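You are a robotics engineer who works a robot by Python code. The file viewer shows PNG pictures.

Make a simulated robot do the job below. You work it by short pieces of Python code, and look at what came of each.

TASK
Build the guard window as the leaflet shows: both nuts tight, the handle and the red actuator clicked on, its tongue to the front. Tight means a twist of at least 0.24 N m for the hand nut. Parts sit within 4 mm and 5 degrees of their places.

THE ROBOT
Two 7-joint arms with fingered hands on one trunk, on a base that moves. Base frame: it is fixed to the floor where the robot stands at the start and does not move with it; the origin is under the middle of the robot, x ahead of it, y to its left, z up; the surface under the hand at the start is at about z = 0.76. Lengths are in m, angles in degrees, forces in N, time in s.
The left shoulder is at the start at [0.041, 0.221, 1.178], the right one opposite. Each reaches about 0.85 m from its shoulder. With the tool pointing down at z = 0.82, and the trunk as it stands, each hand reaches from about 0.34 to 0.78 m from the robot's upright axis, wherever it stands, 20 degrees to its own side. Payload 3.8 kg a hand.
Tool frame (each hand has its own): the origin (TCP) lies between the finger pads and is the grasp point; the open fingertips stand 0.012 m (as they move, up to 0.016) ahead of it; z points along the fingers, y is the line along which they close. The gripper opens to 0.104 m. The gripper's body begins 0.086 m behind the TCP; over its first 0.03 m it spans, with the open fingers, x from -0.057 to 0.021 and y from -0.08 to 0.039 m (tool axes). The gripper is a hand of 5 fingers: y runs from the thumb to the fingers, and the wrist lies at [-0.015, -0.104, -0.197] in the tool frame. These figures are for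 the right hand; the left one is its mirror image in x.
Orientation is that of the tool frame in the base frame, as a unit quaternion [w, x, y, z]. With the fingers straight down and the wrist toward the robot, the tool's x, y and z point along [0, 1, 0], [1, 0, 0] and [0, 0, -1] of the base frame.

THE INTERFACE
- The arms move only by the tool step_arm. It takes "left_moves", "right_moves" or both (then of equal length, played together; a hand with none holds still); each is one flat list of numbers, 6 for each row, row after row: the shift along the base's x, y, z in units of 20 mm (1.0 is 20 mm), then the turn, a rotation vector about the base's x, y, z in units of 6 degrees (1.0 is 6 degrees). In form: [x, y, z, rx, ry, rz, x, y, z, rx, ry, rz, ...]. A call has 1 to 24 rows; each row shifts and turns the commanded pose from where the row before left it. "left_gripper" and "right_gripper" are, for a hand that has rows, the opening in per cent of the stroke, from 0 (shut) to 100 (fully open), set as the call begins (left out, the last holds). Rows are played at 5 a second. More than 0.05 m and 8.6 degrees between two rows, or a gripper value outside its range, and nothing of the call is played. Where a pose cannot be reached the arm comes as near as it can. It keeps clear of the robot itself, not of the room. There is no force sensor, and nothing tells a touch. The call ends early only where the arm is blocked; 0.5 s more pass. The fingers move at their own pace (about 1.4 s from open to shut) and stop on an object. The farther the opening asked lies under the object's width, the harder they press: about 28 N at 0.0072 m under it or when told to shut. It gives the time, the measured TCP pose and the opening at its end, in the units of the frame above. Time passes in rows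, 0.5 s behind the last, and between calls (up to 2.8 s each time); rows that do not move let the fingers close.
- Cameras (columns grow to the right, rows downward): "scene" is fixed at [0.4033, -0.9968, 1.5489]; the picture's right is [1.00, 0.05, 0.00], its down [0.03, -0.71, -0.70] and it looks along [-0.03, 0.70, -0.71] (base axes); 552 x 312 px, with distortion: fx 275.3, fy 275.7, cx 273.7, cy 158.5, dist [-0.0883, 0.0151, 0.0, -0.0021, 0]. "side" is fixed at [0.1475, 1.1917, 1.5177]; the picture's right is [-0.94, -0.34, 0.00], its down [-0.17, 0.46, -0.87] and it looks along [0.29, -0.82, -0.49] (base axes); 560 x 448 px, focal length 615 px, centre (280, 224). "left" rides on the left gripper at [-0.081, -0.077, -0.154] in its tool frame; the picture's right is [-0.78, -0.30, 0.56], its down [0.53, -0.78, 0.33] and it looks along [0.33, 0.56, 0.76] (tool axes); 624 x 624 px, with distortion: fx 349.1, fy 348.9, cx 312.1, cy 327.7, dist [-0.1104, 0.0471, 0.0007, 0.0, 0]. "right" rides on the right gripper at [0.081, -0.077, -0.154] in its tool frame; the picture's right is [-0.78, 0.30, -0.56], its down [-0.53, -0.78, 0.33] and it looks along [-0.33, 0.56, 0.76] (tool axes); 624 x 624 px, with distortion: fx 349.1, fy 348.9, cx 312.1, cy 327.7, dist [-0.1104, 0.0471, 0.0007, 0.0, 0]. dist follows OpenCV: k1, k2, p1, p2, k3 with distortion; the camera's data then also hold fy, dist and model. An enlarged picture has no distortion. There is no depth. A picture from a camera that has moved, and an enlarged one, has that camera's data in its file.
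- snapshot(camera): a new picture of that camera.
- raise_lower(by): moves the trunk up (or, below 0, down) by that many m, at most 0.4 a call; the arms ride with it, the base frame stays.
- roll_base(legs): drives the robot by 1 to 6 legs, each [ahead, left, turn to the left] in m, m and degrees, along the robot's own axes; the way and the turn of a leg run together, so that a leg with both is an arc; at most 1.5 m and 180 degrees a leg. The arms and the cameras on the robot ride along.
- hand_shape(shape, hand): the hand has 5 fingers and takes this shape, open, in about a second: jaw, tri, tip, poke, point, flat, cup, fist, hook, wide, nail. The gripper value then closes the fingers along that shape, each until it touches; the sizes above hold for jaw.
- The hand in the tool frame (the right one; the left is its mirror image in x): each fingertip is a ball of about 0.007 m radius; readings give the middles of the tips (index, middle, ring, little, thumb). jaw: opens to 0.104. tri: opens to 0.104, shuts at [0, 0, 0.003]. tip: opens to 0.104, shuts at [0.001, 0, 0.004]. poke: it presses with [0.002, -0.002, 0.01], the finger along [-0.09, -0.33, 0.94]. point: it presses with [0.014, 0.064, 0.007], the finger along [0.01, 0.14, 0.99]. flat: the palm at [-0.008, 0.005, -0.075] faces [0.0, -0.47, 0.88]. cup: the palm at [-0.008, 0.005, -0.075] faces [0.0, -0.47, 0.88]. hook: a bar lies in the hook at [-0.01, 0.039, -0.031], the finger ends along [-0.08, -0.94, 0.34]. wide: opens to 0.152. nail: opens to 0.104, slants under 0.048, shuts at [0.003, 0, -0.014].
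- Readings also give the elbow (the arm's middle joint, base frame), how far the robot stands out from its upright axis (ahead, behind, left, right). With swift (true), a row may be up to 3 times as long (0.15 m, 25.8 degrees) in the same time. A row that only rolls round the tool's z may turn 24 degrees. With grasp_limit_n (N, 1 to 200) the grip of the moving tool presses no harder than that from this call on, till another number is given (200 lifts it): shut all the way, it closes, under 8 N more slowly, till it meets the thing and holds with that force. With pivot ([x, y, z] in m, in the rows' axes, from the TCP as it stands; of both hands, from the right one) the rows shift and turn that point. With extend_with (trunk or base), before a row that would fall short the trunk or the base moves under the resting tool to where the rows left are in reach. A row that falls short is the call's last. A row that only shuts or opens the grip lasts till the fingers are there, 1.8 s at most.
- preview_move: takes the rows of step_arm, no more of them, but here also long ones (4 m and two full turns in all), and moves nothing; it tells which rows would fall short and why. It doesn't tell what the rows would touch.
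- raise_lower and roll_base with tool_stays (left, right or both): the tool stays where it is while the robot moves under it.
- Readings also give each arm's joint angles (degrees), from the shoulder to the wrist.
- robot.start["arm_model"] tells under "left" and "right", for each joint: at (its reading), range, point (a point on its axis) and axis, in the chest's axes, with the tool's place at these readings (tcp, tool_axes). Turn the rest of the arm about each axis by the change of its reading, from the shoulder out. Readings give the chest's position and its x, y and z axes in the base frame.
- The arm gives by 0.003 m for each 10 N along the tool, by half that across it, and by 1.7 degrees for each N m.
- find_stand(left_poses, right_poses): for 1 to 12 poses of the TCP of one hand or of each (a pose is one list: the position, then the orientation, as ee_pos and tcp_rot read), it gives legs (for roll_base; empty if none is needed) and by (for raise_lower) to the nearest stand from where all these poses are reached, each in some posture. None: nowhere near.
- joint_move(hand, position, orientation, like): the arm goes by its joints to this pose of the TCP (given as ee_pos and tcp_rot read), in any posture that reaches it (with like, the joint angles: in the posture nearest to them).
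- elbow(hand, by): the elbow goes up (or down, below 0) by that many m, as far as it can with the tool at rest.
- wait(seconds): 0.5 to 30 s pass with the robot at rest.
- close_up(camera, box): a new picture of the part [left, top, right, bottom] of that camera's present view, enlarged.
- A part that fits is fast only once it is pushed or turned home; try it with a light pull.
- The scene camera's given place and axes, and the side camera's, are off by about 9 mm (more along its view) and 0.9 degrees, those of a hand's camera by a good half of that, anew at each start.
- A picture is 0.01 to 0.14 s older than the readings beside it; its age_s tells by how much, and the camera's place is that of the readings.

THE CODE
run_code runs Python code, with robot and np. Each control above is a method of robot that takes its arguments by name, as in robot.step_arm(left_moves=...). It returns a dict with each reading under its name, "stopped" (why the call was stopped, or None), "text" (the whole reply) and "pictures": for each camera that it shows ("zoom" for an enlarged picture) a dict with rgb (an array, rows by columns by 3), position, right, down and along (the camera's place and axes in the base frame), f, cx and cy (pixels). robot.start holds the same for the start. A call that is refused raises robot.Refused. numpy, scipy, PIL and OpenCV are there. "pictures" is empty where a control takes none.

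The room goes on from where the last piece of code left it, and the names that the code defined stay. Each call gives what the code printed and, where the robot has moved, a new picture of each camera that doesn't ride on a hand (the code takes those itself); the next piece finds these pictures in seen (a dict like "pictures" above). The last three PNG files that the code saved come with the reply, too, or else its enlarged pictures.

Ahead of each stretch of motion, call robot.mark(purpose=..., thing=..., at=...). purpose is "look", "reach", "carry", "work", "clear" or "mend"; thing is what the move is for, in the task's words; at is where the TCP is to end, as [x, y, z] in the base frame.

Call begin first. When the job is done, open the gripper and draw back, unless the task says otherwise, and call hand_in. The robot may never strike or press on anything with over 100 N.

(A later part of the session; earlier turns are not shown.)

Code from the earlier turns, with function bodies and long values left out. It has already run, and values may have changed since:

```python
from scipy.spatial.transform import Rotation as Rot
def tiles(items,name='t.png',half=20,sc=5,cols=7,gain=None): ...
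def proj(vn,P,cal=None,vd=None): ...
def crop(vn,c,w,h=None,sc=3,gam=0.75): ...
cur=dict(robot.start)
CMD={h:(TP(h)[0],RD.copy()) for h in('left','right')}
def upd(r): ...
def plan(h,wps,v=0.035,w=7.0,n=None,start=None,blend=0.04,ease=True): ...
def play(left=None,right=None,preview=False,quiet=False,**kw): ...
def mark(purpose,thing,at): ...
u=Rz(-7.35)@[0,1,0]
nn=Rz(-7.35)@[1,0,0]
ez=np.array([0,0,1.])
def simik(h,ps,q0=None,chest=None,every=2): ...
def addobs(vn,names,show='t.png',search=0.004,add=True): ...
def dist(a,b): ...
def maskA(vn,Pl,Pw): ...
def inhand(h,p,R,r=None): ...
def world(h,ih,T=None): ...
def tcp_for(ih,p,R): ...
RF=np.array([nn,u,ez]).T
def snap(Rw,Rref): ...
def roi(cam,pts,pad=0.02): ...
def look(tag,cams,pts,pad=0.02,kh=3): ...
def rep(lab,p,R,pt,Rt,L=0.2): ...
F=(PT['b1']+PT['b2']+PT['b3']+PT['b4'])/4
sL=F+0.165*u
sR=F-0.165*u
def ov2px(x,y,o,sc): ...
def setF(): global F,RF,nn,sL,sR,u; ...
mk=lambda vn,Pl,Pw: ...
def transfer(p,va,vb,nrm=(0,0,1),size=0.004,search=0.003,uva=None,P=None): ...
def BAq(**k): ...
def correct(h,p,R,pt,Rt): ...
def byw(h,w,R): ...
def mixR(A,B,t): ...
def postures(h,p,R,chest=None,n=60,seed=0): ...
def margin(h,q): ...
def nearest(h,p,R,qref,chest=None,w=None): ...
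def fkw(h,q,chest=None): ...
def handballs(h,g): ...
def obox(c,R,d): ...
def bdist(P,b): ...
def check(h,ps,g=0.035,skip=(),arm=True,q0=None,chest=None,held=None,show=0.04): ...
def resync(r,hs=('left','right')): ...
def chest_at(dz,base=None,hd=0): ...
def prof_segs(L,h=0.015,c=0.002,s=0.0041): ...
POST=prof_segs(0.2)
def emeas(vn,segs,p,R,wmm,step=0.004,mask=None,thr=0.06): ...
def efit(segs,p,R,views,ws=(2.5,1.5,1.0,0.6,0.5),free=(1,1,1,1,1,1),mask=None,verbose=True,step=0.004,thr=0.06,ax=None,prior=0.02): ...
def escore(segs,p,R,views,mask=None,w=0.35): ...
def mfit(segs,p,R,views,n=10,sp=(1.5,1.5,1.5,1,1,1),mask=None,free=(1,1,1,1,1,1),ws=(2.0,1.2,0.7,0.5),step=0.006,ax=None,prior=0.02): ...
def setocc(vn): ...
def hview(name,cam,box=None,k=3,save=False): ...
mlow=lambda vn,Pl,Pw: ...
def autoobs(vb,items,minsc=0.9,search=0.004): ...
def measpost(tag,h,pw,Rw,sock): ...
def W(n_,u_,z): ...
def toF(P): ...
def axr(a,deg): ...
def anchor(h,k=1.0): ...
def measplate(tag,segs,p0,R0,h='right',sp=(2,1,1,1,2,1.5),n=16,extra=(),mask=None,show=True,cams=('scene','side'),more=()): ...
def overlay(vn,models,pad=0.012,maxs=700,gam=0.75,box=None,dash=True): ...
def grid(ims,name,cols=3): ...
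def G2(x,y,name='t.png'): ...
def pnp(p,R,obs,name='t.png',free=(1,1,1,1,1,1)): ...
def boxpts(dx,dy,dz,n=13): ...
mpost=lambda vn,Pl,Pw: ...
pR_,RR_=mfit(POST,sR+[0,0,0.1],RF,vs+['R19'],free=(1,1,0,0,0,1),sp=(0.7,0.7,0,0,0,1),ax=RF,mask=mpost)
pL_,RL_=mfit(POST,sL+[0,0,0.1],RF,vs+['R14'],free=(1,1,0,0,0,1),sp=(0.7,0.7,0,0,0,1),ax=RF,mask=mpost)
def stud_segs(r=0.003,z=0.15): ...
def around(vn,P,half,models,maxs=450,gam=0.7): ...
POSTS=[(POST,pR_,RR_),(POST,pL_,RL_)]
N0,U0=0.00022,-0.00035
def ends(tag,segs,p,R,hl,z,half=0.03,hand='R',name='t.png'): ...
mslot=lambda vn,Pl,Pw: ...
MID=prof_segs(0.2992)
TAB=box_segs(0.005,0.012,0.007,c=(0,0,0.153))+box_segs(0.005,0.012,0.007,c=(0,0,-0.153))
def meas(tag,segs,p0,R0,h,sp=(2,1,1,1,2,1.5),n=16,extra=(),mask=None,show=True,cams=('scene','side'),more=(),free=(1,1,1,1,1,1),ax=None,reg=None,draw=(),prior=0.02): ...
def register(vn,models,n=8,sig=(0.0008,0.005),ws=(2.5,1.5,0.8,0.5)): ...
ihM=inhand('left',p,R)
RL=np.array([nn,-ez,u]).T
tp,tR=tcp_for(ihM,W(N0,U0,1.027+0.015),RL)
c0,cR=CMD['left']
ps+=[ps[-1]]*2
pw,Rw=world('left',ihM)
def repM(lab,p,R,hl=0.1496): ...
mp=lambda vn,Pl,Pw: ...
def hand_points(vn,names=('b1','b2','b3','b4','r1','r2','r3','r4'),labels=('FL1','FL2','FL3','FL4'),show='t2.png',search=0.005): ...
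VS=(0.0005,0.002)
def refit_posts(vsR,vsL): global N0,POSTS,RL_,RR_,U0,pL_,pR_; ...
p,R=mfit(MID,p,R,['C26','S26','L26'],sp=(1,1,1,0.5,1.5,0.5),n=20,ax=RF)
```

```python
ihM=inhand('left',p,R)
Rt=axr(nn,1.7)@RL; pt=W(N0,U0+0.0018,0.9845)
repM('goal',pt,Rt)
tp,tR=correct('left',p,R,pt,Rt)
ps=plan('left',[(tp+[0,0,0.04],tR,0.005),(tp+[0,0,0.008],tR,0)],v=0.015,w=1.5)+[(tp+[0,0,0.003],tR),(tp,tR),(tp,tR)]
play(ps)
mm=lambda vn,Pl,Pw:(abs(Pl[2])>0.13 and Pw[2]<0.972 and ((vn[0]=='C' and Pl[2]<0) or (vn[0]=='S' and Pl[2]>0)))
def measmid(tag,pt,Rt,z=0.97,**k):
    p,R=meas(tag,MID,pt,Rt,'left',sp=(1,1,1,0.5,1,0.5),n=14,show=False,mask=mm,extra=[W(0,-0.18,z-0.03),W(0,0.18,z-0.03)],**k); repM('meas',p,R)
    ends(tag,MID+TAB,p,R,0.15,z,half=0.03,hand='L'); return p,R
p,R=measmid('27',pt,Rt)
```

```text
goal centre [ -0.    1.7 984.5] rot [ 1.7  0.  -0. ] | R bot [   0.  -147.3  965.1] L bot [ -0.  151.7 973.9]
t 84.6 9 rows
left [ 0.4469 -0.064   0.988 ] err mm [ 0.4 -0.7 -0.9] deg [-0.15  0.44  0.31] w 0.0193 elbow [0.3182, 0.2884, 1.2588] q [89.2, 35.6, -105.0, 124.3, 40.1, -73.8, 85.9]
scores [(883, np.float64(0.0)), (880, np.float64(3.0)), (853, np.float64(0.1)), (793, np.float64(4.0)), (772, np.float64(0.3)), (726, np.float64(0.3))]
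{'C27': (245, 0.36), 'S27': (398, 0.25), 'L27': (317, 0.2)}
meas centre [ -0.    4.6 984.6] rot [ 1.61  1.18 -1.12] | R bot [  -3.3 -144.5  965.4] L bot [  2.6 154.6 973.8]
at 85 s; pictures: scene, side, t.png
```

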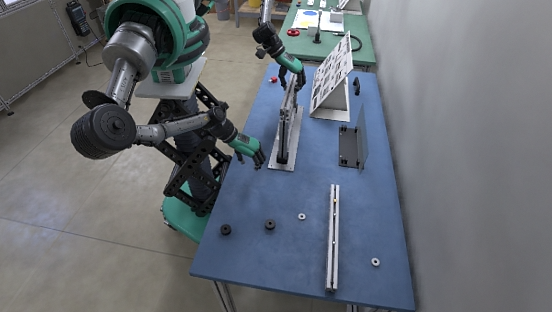

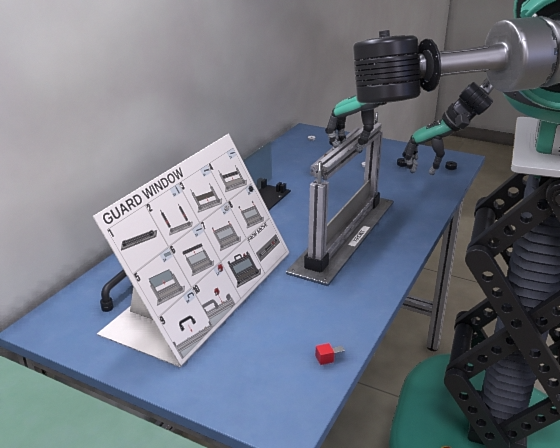

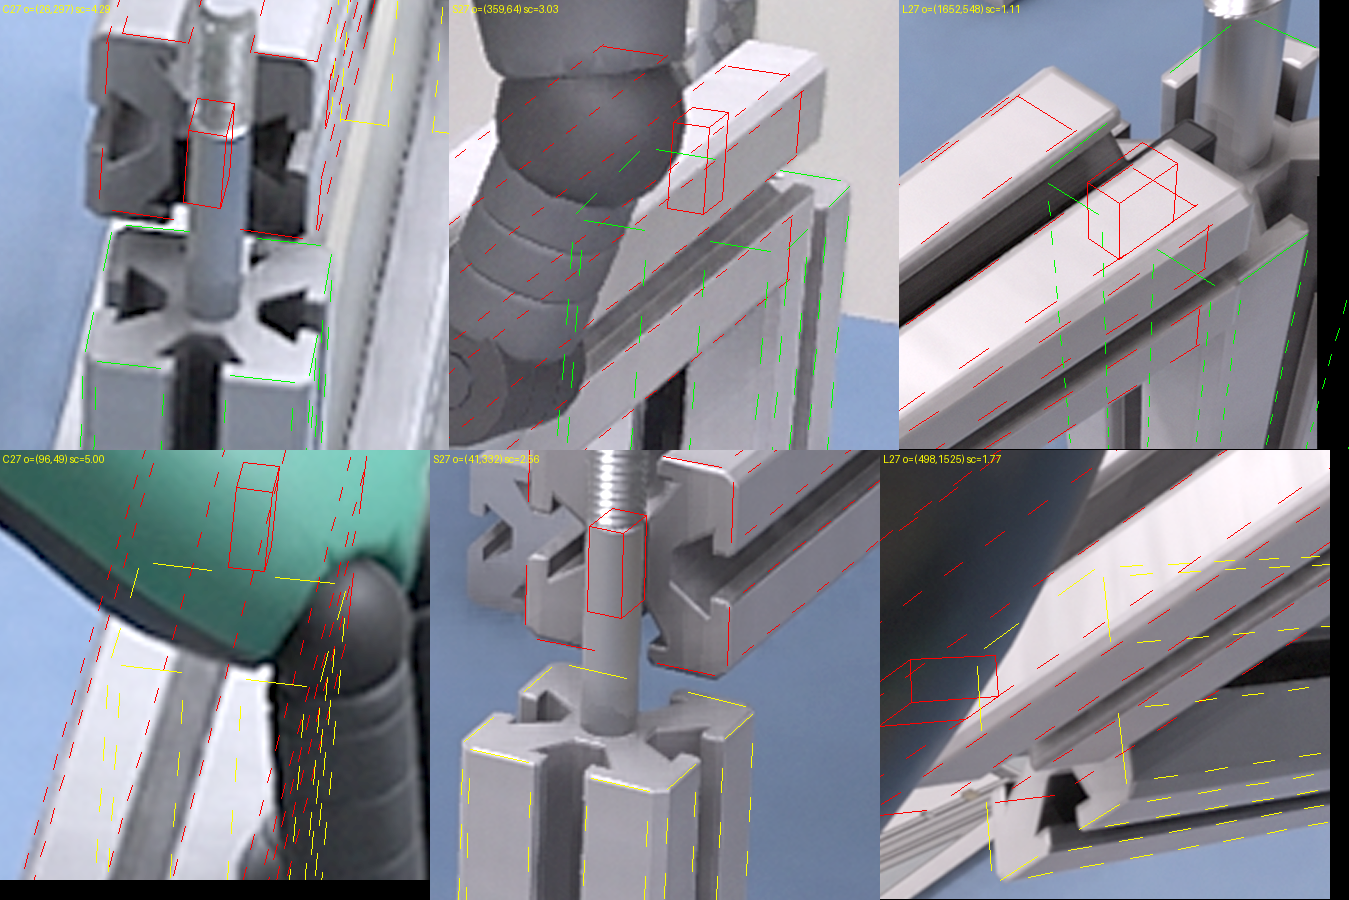

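```python
hl=0.1496
p,R=pnp(p,R,[((-0.013,-0.015,-hl),(1243,190)),((0.013,-0.015,-hl),(1052,68)),((-0.013,-0.015,-hl),(817,51)),((-0.013,0.015,hl),(718,675)),((0.013,0.015,hl),(538,640)),((-0.013,0.015,-hl),(95,213)),((0.013,0.015,-hl),(295,238)),((0.013,-0.015,-hl),(305,60)),((-0.015,0.004,hl),(1031,750))])
repM('pnp',p,R)
p,R=efit(MID,p,R,['C27','S27','L27'],ws=(1,0.6,0.5),mask=mm); repM('meas',p,R)
ends('27',MID+TAB,p,R,0.15,0.97,half=0.03,hand='L'); print(cur['left_fingertips']); print(ihM,inhand('left',p,R))
```

```text
pnp px [-1.7 -4.   4.7  0.8 -1.6  2.3 -7.3  3.8 -5.3  1.1  1.1  1.3 -1.   1.5 -1.   0.2 -2.   6.7]
pnp centre [  0.8   1.1 984. ] rot [ 0.68 -0.21 -2.04] | R bot [  -4.4 -148.2  967.2] L bot [  6.1 150.8 970.8]
{'C27': (300, 0.4), 'S27': (366, 0.19), 'L27': (340, 0.17)}
meas centre [ -0.1   1.3 985.1] rot [ 0.66  0.19 -1.84] | R bot [  -4.9 -148.1  968.4] L bot [  4.6 151.  971.8]
[[-0.0062, 0.0183, 0.004], [0.0116, 0.0178, 0.0038], [0.0265, 0.0175, -0.0005], [0.0436, 0.0136, -0.0128], [0.0003, -0.0203, 0.0038]]
(array([ 0.0039, -0.0036,  0.0039]), array([[ 0.109 , -0.0044,  0.994 ],
       [ 0.9939, -0.0152, -0.109 ],
       [ 0.0155,  0.9999,  0.0027]])) (array([ 0.005 , -0.0024,  0.003 ]), array([[ 0.0731, -0.0258,  0.997 ],
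       [ 0.9972, -0.0157, -0.0735],
       [ 0.0176,  0.9995,  0.0246]]))
at 85 s; pictures: t.png
```

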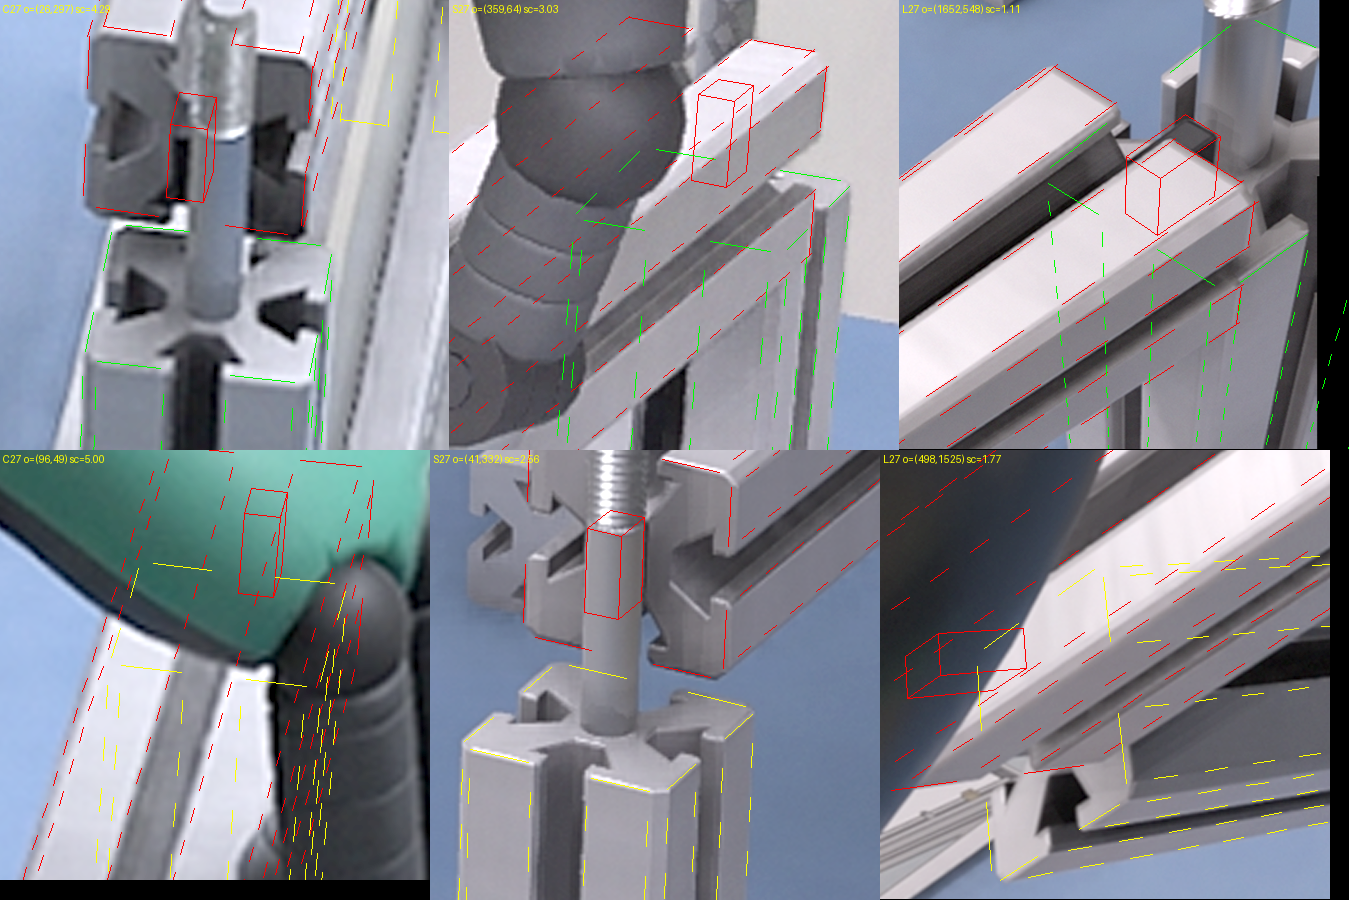

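```python
hview('R27','right',[-30,-30,400,330],k=4)
P=W(-0.01,-0.15,0.97); print(proj('R27',P))
hview('L27z','left',roi('left',[P],0.025),k=6)
grid([overlay('R27',[(MID+TAB,p,R)]+POSTS,box=[0,0,1720,1440],maxs=900),around('L27z',P,0.022,[(MID+TAB,p,R)]+POSTS,maxs=750)],'t.png')
grid([crop('S27',proj('S27',P),60,sc=6),crop('C27',proj('C27',P+0.01*nn),45,sc=8)],'t2.png')
```

```text
[1561.0972 -323.1396]
at 85 s; pictures: t.png, t2.png
```

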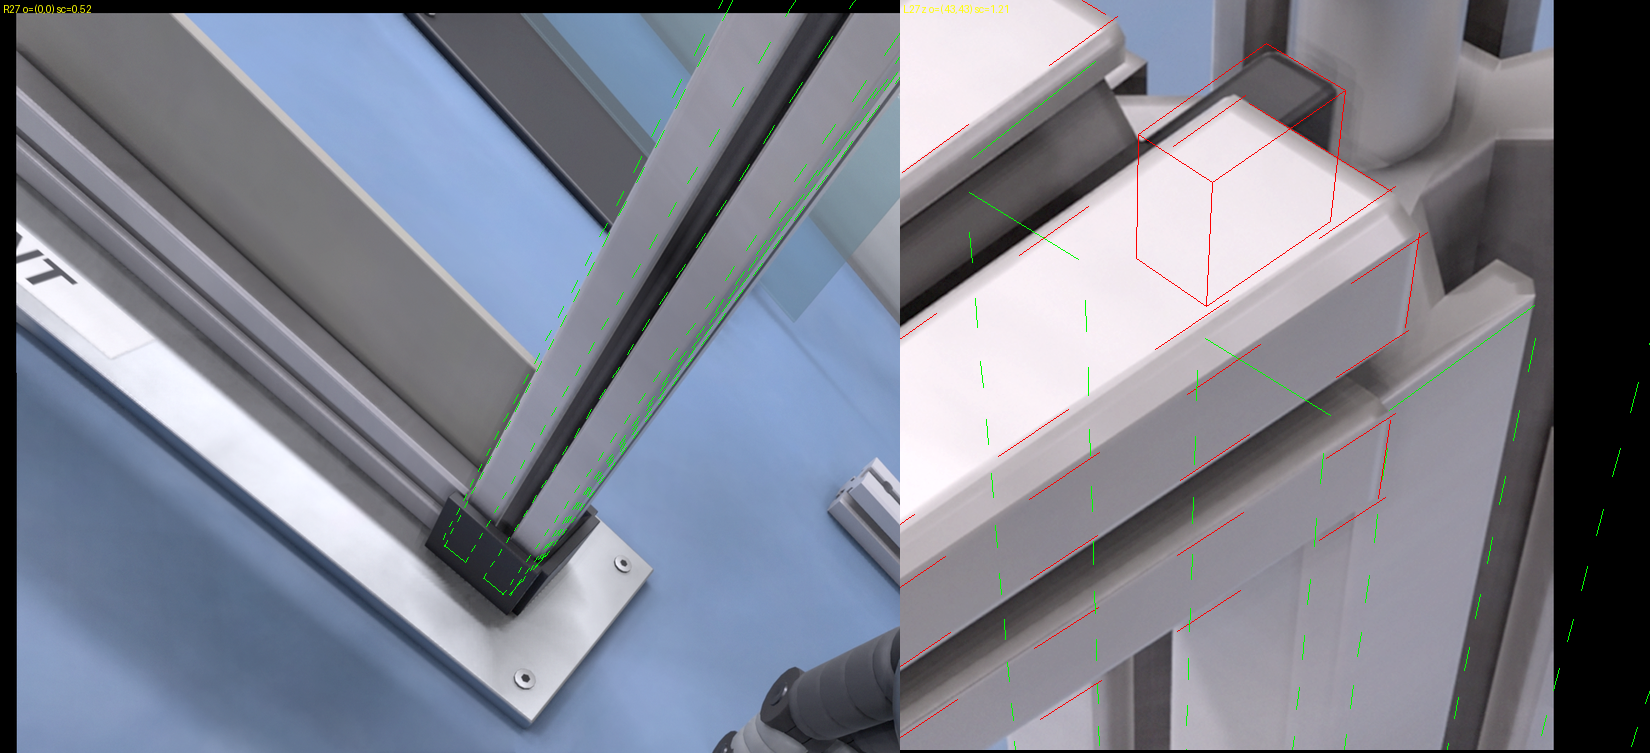

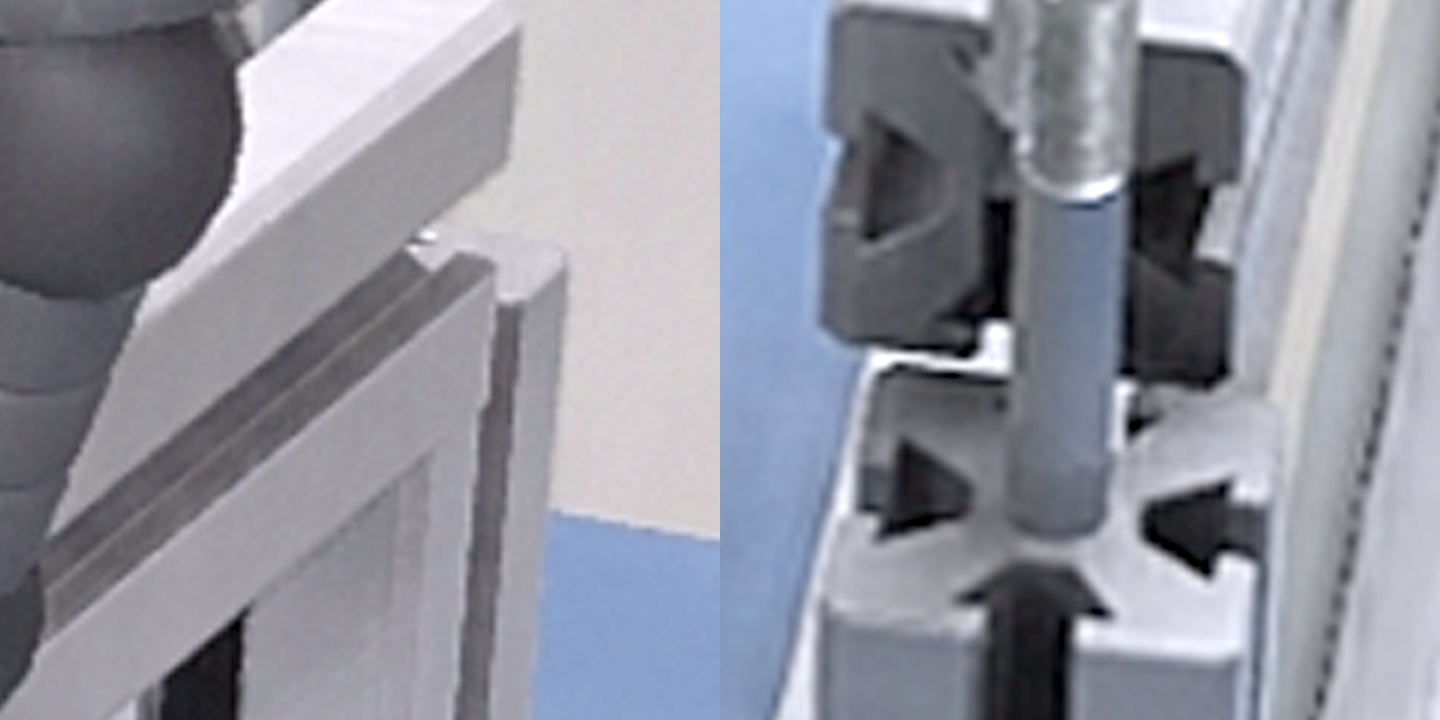

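```python
mark('mend','mid rail',CMD['left'][0]+[0,0,0.003])
c0,cR=CMD['left']; d=np.array([0,0,0.003])+0.001*u
play([(c0+0.6*d,cR),(c0+d,cR),(c0+d,cR)])
def measmid(tag,pt,Rt,z=0.97,sp=(1,1,1,0.7,1,1),n=30,**k):
    p,R=meas(tag,MID,pt,Rt,'left',sp=sp,n=n,show=False,mask=mm,extra=[W(0,-0.18,z-0.03),W(0,0.18,z-0.03)],**k); repM('meas',p,R)
    ends(tag,MID+TAB,p,R,0.15,z,half=0.03,hand='L'); return p,R
p,R=measmid('28',p+d,axr(nn,0.5)@axr(ez,0.8)@R)
```

```text
t 85.3 3 rows
left [ 0.4477 -0.0628  0.9915] err mm [ 1.  -0.5 -0.4] deg [-0.22  0.53  0.31] w 0.0193 elbow [0.3163, 0.2887, 1.2632] q [89.4, 36.0, -104.7, 124.5, 40.6, -73.9, 85.6]
scores [(963, np.float64(0.0)), (955, np.float64(0.3)), (953, np.float64(0.7)), (929, np.float64(0.8)), (922, np.float64(0.8)), (920, np.float64(0.8))]
{'C28': (304, 0.25), 'S28': (445, 0.28), 'L28': (338, 0.06)}
meas centre [ -0.5   2.  987.7] rot [ 0.69 -0.05 -1.65] | R bot [  -4.8 -147.3  970.9] L bot [  3.7 151.7 974.5]
at 85 s; pictures: scene, side, t.png
```

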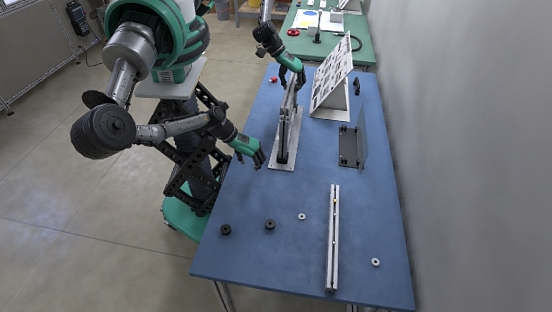

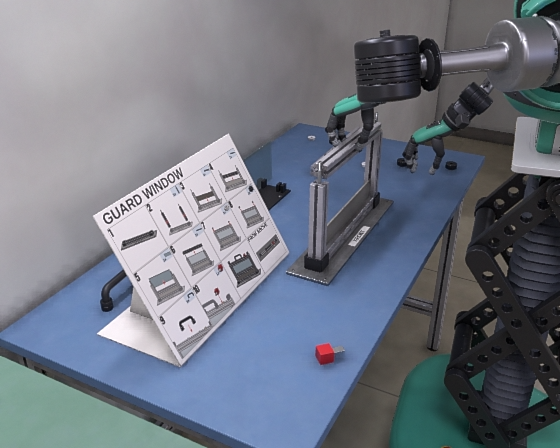

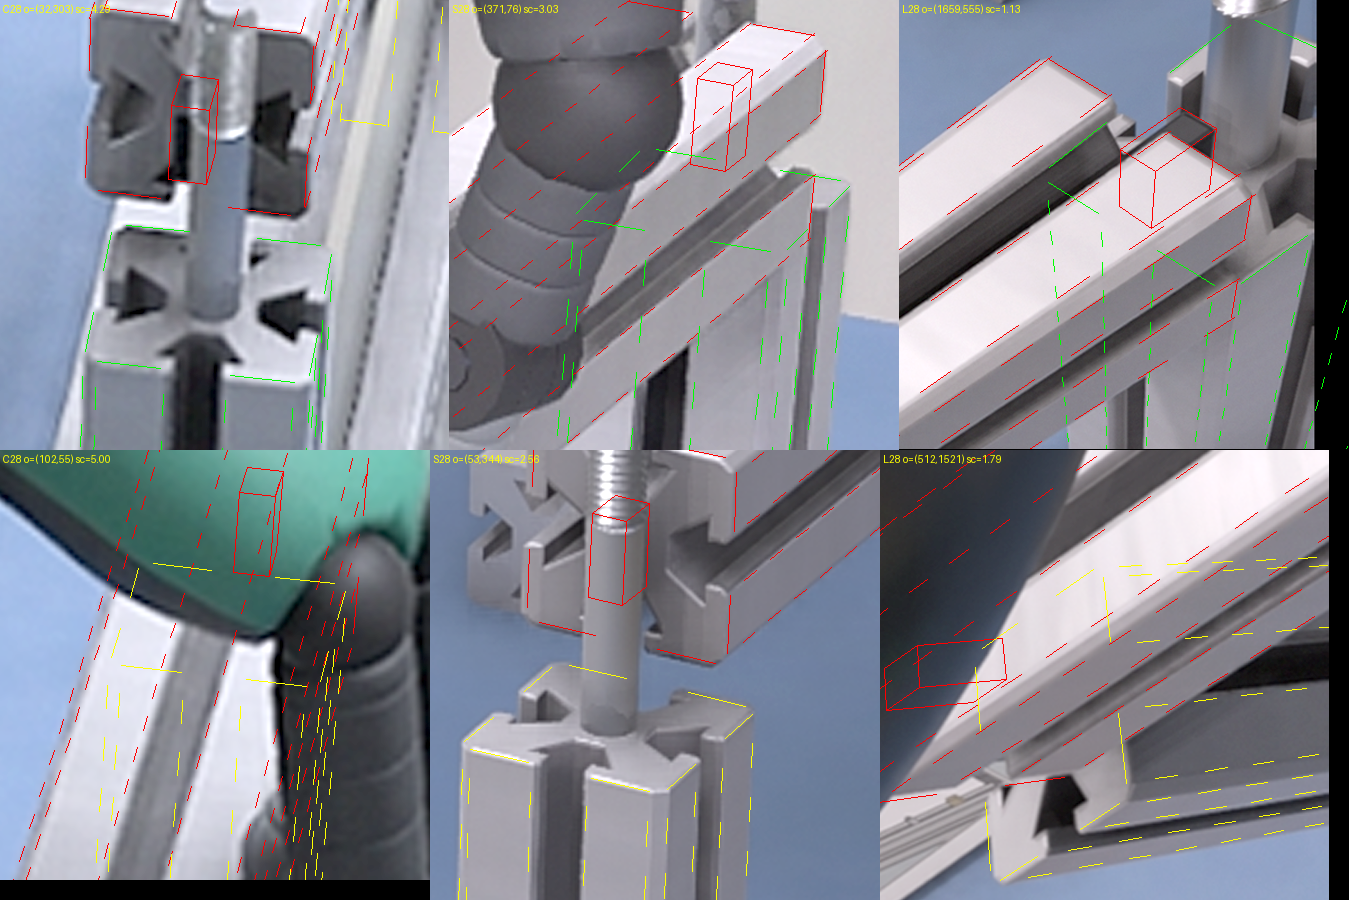

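```python
mark('carry','mid rail',tcp_for(ihM,W(0,0,0.852),RL)[0])
R=axr(ez,-0.1)@R; ihM=inhand('left',p,R)
Rt=axr(nn,1.7)@RL; pt=W(N0,U0+0.002,0.9845)
tp,tR=correct('left',p,R,pt,Rt); c0,cR=CMD['left']
ps=[(np.r_[(c0[:2]+tp[:2])/2,c0[2]],mixR(cR,tR,0.45)),(np.r_[tp[:2],c0[2]-0.001],mixR(cR,tR,0.85)),(tp,tR),(tp,tR)]
play(ps)
p,R=measmid('29',pt,Rt)
```

```text
t 86.2 4 rows
left [ 0.4482 -0.062   0.989 ] err mm [0.8 0.4 0.3] deg [-0.13  0.47  0.2 ] w 0.0193 elbow [0.3205, 0.284, 1.2599] q [89.0, 34.5, -104.9, 123.6, 40.2, -76.0, 87.0]
scores [(917, np.float64(0.0)), (897, np.float64(0.1)), (869, np.float64(0.4)), (854, np.float64(0.2)), (832, np.float64(0.3)), (831, np.float64(0.4))]
{'C29': (306, 0.26), 'S29': (423, 0.31), 'L29': (336, 0.15)}
meas centre [ -0.    2.8 984.5] rot [ 1.85  0.71 -0.16] | R bot [  -0.6 -146.3  964.6] L bot [  0.2 152.8 974.3]
at 86 s; pictures: scene, side, t.png
```

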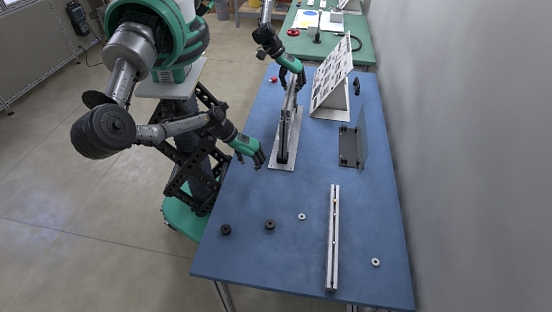

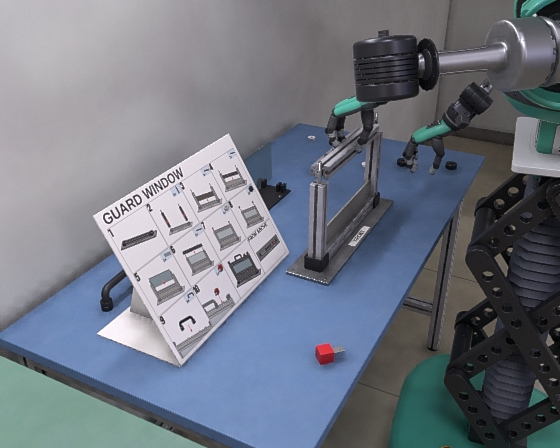

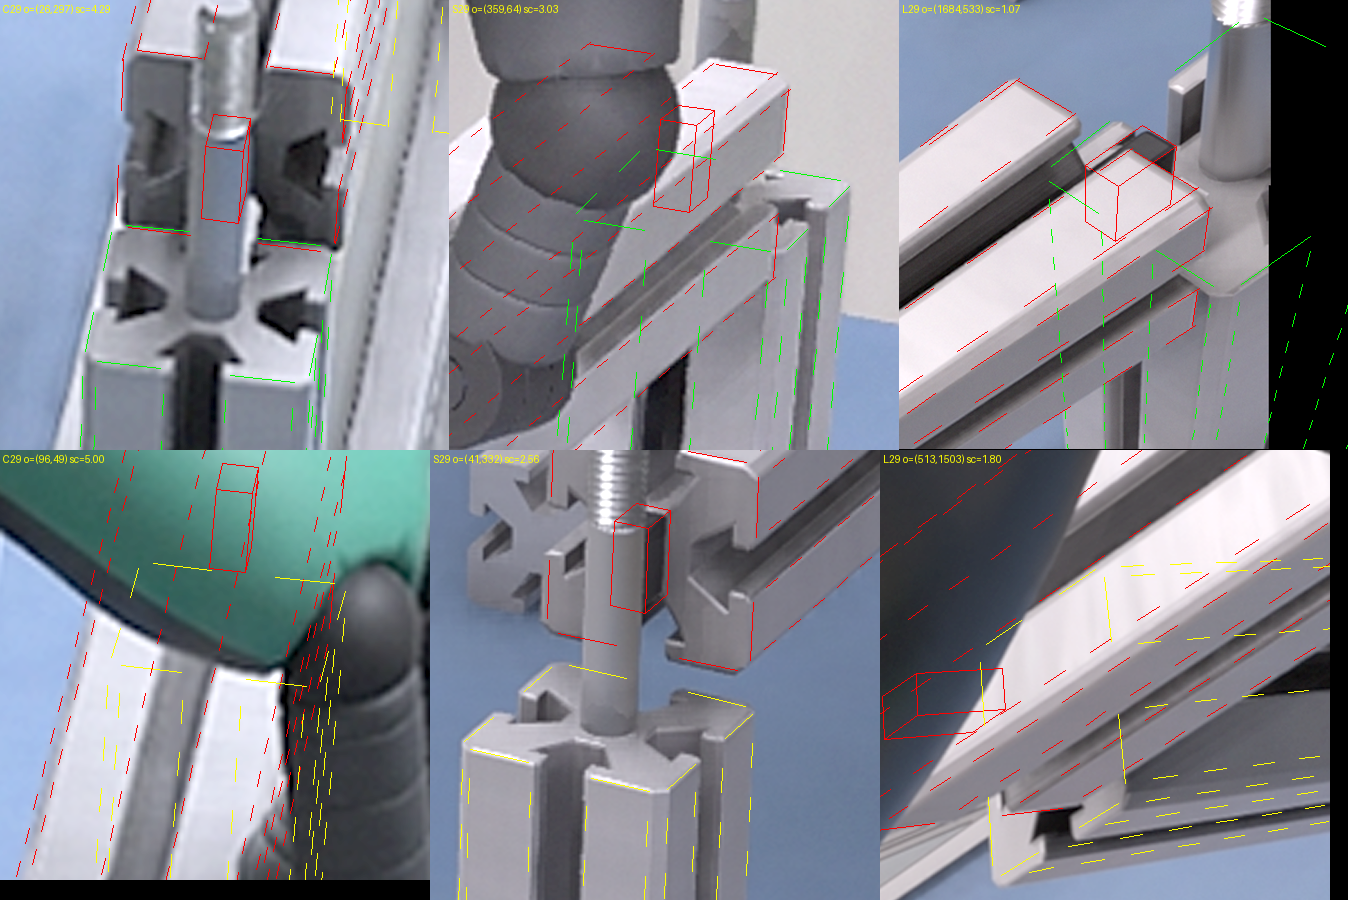

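```python
ihM=inhand('left',p,R)
def via(h,p,R,goals):
    return [correct(h,p,R,pt,Rt) for pt,Rt in goals]
g=[(W(N0,0.0005,0.9845),axr(nn,1.85)@RL),(W(N0,-0.0026,0.9845),axr(nn,1.85)@RL),(W(N0,-0.0026,0.9845),axr(nn,1.85)@RL),(W(N0,-0.0022,0.983),axr(nn,1.25)@RL),(W(N0,-0.002,0.9813),axr(nn,0.6)@RL),(W(N0,-0.002,0.9797),RL),(W(N0,-0.0008,0.9797),RL),(W(N0,-0.0008,0.9797),RL)]
play(via('left',p,R,g))
p,R=measmid('30',*g[-1])
```

```text
t 87.9 8 rows
left [ 0.448  -0.0666  0.9834] err mm [ 1.1 -0.8 -0.7] deg [-0.12  0.58 -0.  ] w 0.0198 elbow [0.3158, 0.2904, 1.2543] q [87.7, 35.2, -104.9, 123.9, 38.2, -74.5, 88.2]
scores [(937, np.float64(0.0)), (930, np.float64(0.0)), (887, np.float64(0.6)), (849, np.float64(1.1)), (849, np.float64(1.1)), (848, np.float64(1.1))]
{'C30': (317, 0.66), 'S30': (368, 0.31), 'L30': (317, 0.15)}
meas centre [  1.   -1.8 979. ] rot [-0.25 -2.13 -0.05] | R bot [   1.5 -151.5  964.6] L bot [  1.7 147.7 963.3]
at 88 s; pictures: scene, side, t.png
```

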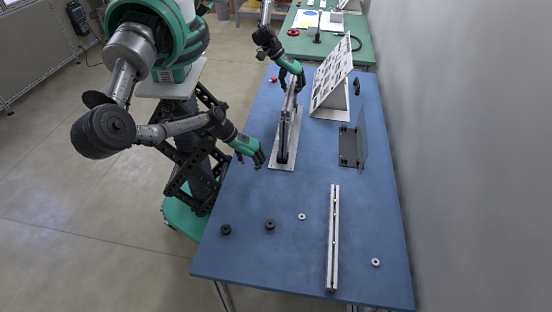

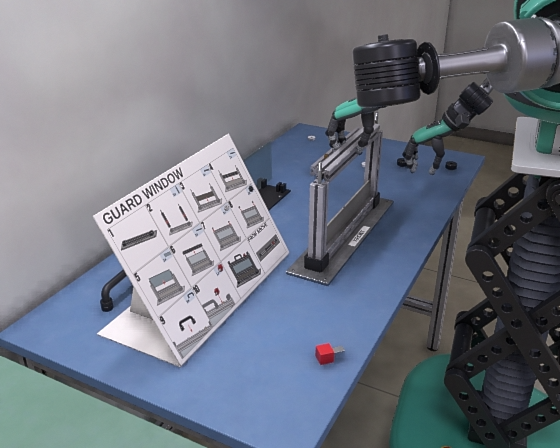

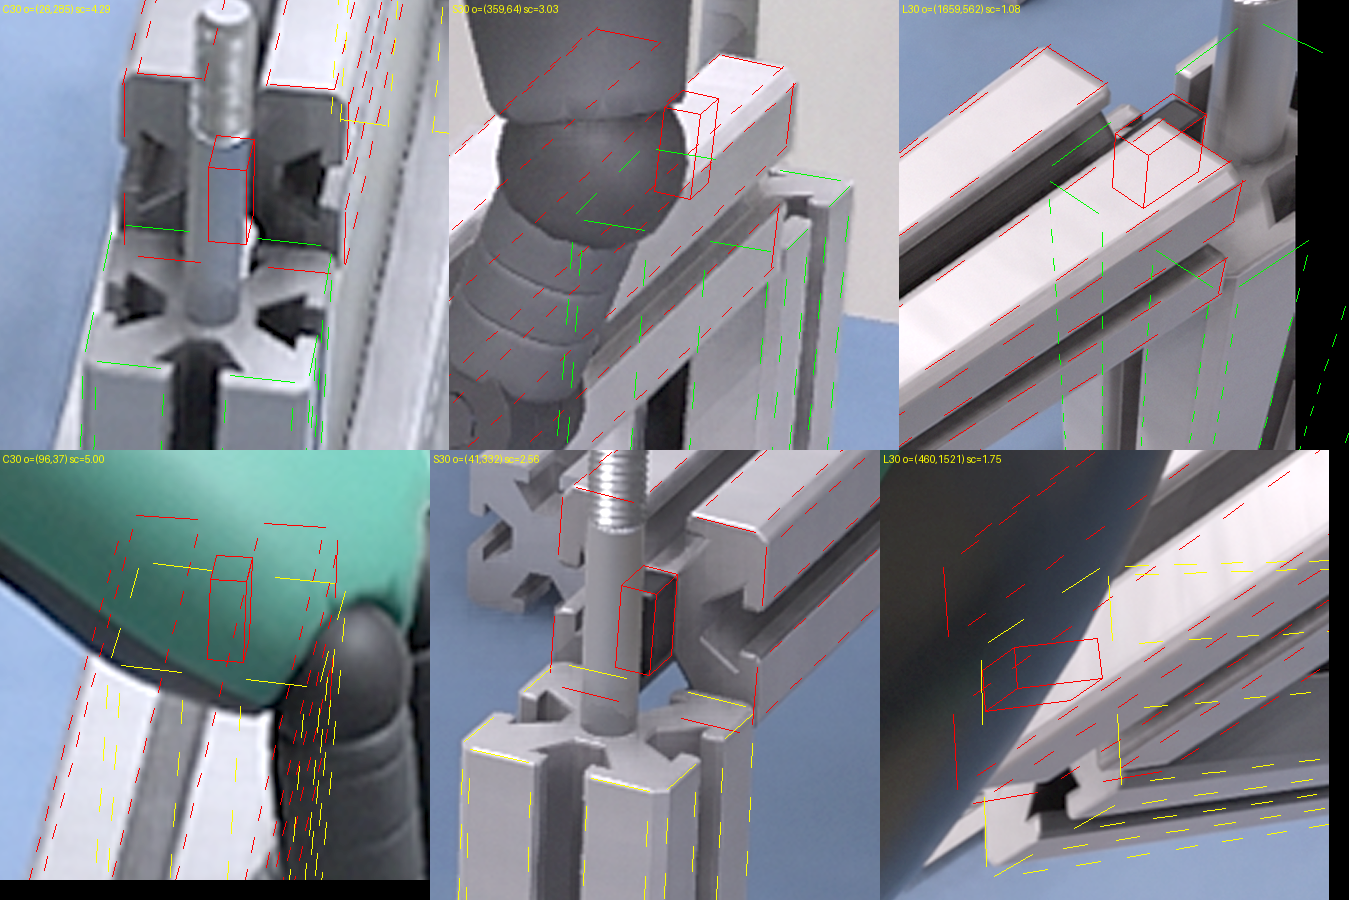

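```python
register('L30',[(POST,pL_,RL_,mp)],sig=(0.0007,0.004))
for vsx in (['C30','S30'],['C30','S30','L30']):
    p,R=mfit(MID,W(0.0003,-0.0016,0.9792),axr(u,0.5)@RL,vsx,sp=(0.7,0.7,0.7,0.3,0,0.2),free=(1,1,1,1,0,1),ax=RF,mask=mm,n=14); repM('meas',p,R)
ends('30',MID+TAB,p,R,0.15,0.975,half=0.024,hand='L')
```

```text
reg L30 [19, 19, 19, 19] [-0.  -0.1  0.1] [ 0.1  -0.01  0.02]
scores [(486, np.float64(0.0)), (486, np.float64(0.0)), (486, np.float64(0.0)), (485, np.float64(0.0)), (485, np.float64(0.0)), (485, np.float64(0.0))]
{'C30': (306, 0.35), 'S30': (363, 0.2)}
meas centre [  0.1  -1.7 979.5] rot [-0.1   0.5  -0.14] | R bot [  -0.4 -151.3  964.8] L bot [  0.3 147.9 964.2]
scores [(756, np.float64(0.0)), (756, np.float64(0.2)), (754, np.float64(1.6)), (753, np.float64(0.3)), (750, np.float64(1.7)), (748, np.float64(0.2))]
{'C30': (302, 0.3), 'S30': (294, 0.28), 'L30': (271, 0.2)}
meas centre [  0.   -0.7 980.3] rot [-0.64  0.5   0.02] | R bot [  -0.  -150.5  967. ] L bot [ -0.2 148.7 963.7]
at 88 s; pictures: t.png
```

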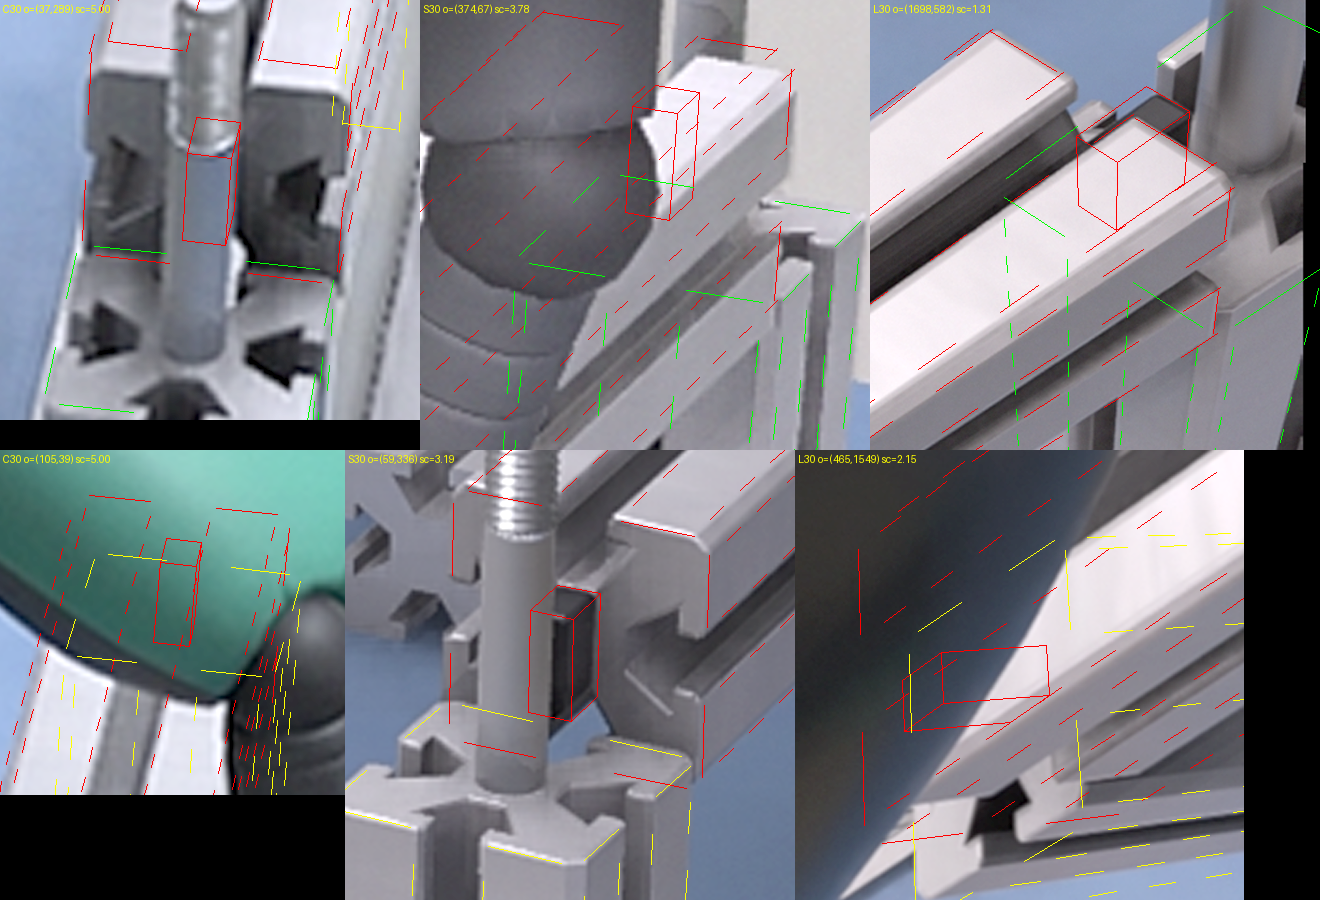

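```python
c0,cR=CMD['left']
play([(c0+0.0013*u-[0,0,z],cR) for z in (0.001,0.004,0.008,0.012,0.017,0.022)])
def measCS(tag,segs,p0,R0,sp,free=(1,1,1,1,1,1),mask=None,extra=(),n=16,hand=None):
    cs=[p0+R0@sg[0] for sg in segs]+[p0+R0@sg[1] for sg in segs]+list(extra)
    vs=look(tag,['scene','side'],cs,0.035)
    if hand: hview(hand[0].upper()+tag,hand,[-30,-30,654,654],k=3)
    return mfit(segs,p0,R0,vs,sp=sp,n=n,ax=RF,mask=mask,free=free)
mm2=lambda vn,Pl,Pw:(abs(Pl[2])>0.149 and ((vn[0]=='C' and Pl[2]<0) or (vn[0]=='S' and Pl[2]>0)))
p,R=measCS('31',MID,W(0,-0.0003,0.9575),RL,(0.7,0.7,2,0.5,1,0.2),mask=mm2,hand='left',extra=[W(0,0.17,0.98),W(0,-0.17,0.98)]); repM('meas',p,R)
ends('31',MID+TAB,p,R,0.15,0.965,half=0.03,hand='L')
```

```text
t 89.5 6 rows
left [ 0.4482 -0.0636  0.9615] err mm [ 1.1  0.9 -0.6] deg [0.06 0.72 0.  ] w 0.02 elbow [0.3192, 0.2816, 1.2463] q [86.4, 34.5, -107.1, 122.5, 35.4, -73.0, 89.6]
scores [(399, np.float64(0.0)), (399, np.float64(0.1)), (397, np.float64(1.9)), (397, np.float64(1.9)), (397, np.float64(1.9)), (396, np.float64(1.8))]
{'C31': (299, 0.33), 'S31': (306, 0.05)}
meas centre [ -0.   -0.4 959. ] rot [-0.18  1.17  0.28] | R bot [   0.5 -150.   944.4] L bot [ -1.1 149.2 943.5]
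at 89 s; pictures: scene, side, t.png
```

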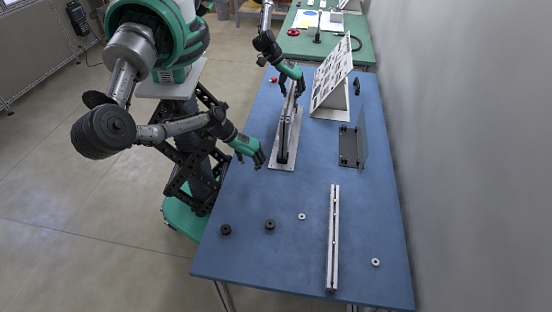

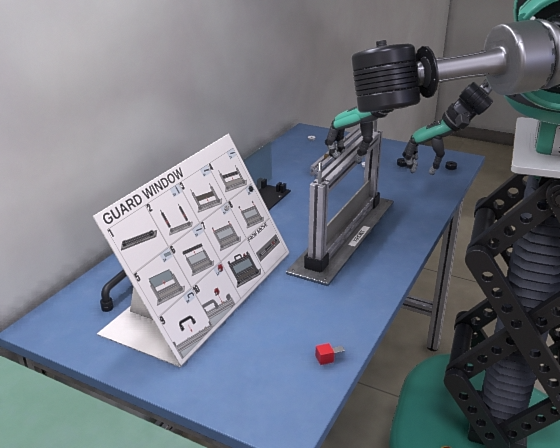

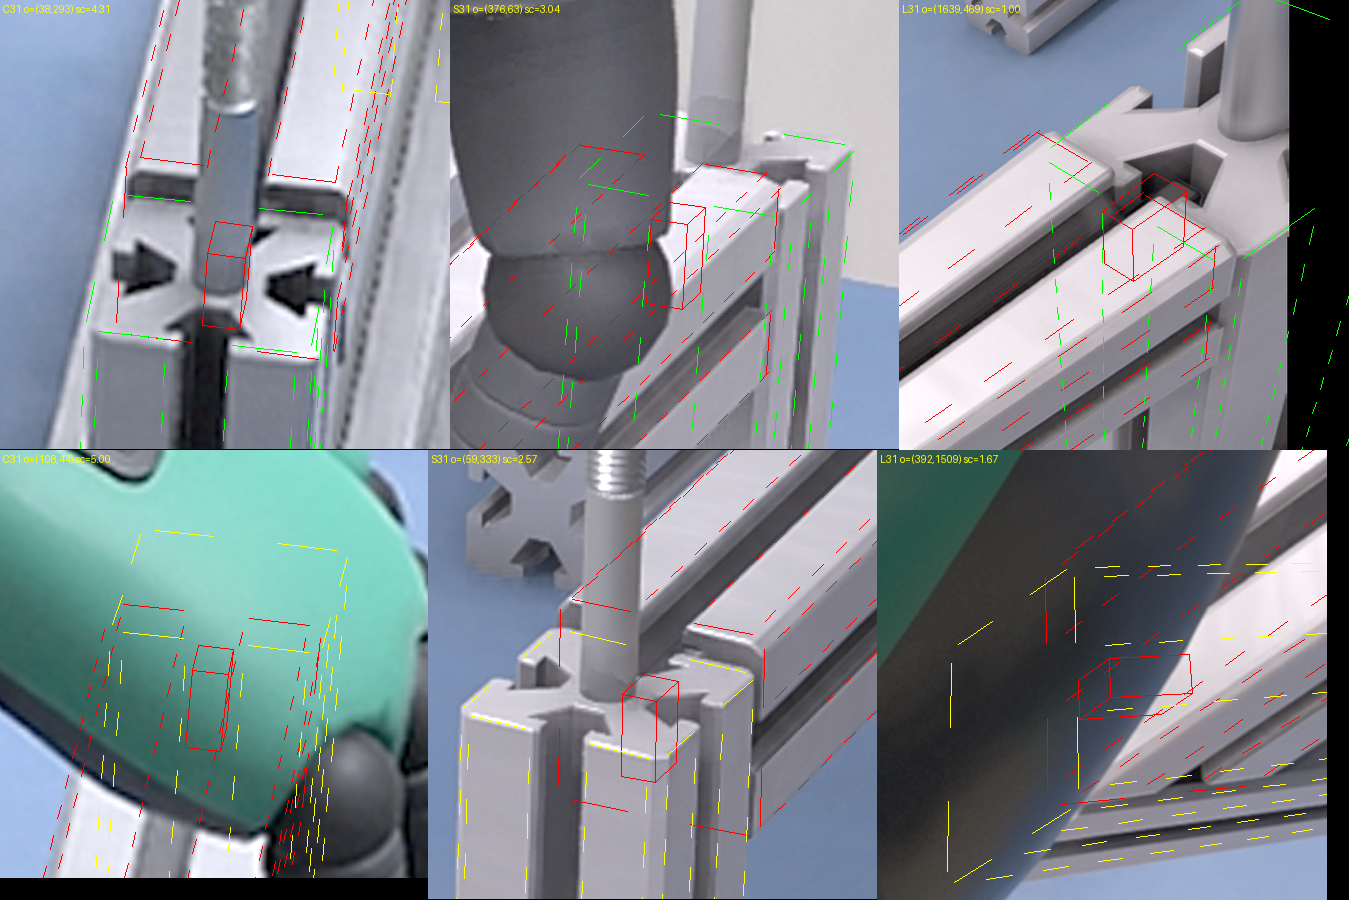

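```python
c0,cR=CMD['left']; dz=0.9577-0.8555
ps=plan('left',[(c0-[0,0,dz-0.012],cR)],v=0.018)+[(c0-[0,0,dz-z],cR) for z in (0.007,0.003,0,0)]
check('left',ps,g=0.02,skip=('mid',),show=0.04)
play(ps); print(cur['left_fingertips'])
p,R=measCS('32',MID,W(0,-0.0003,0.8555),RL,(0.7,0,2,0.5,1,0.2),free=(1,0,1,1,1,1),mask=lambda vn,Pl,Pw:abs(Pl[2])>0.145,hand='left'); repM('meas',p,R)
grid([overlay(vn,[(MID,p,R)],maxs=650,pad=0.03) for vn in ['C32','S32','L32']],'t.png')
```

```text
clear: {'kick': (11, 9, 'hand24')} | q_end [  76.   30. -114.  112.   21.  -67.   96.] min margin 22 err 0.0
t 91.8 11 rows
left [ 0.4477 -0.0646  0.8596] err mm [ 0.6 -0.1 -0.3] deg [-0.12  0.58 -0.  ] w 0.019 elbow [0.3156, 0.2645, 1.1952] q [76.2, 30.2, -113.9, 111.8, 21.9, -66.1, 95.1]
[[-0.0062, 0.0183, 0.004], [0.0101, 0.0174, 0.0035], [0.0273, 0.0165, 0.0], [0.0421, 0.0146, -0.0138], [-0.0012, -0.0221, 0.0031]]
scores [(294, np.float64(0.0)), (291, np.float64(1.2)), (283, np.float64(2.5)), (282, np.float64(1.5)), (282, np.float64(1.5)), (281, np.float64(1.5))]
{'C32': (221, 0.28), 'S32': (268, 0.12)}
meas centre [  0.4  -0.3 854. ] rot [ 0.53 -2.31  0.77] | R bot [   3.1 -149.7  837.7] L bot [ -1.1 149.4 840.4]
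at 92 s; pictures: scene, side, t.png
```

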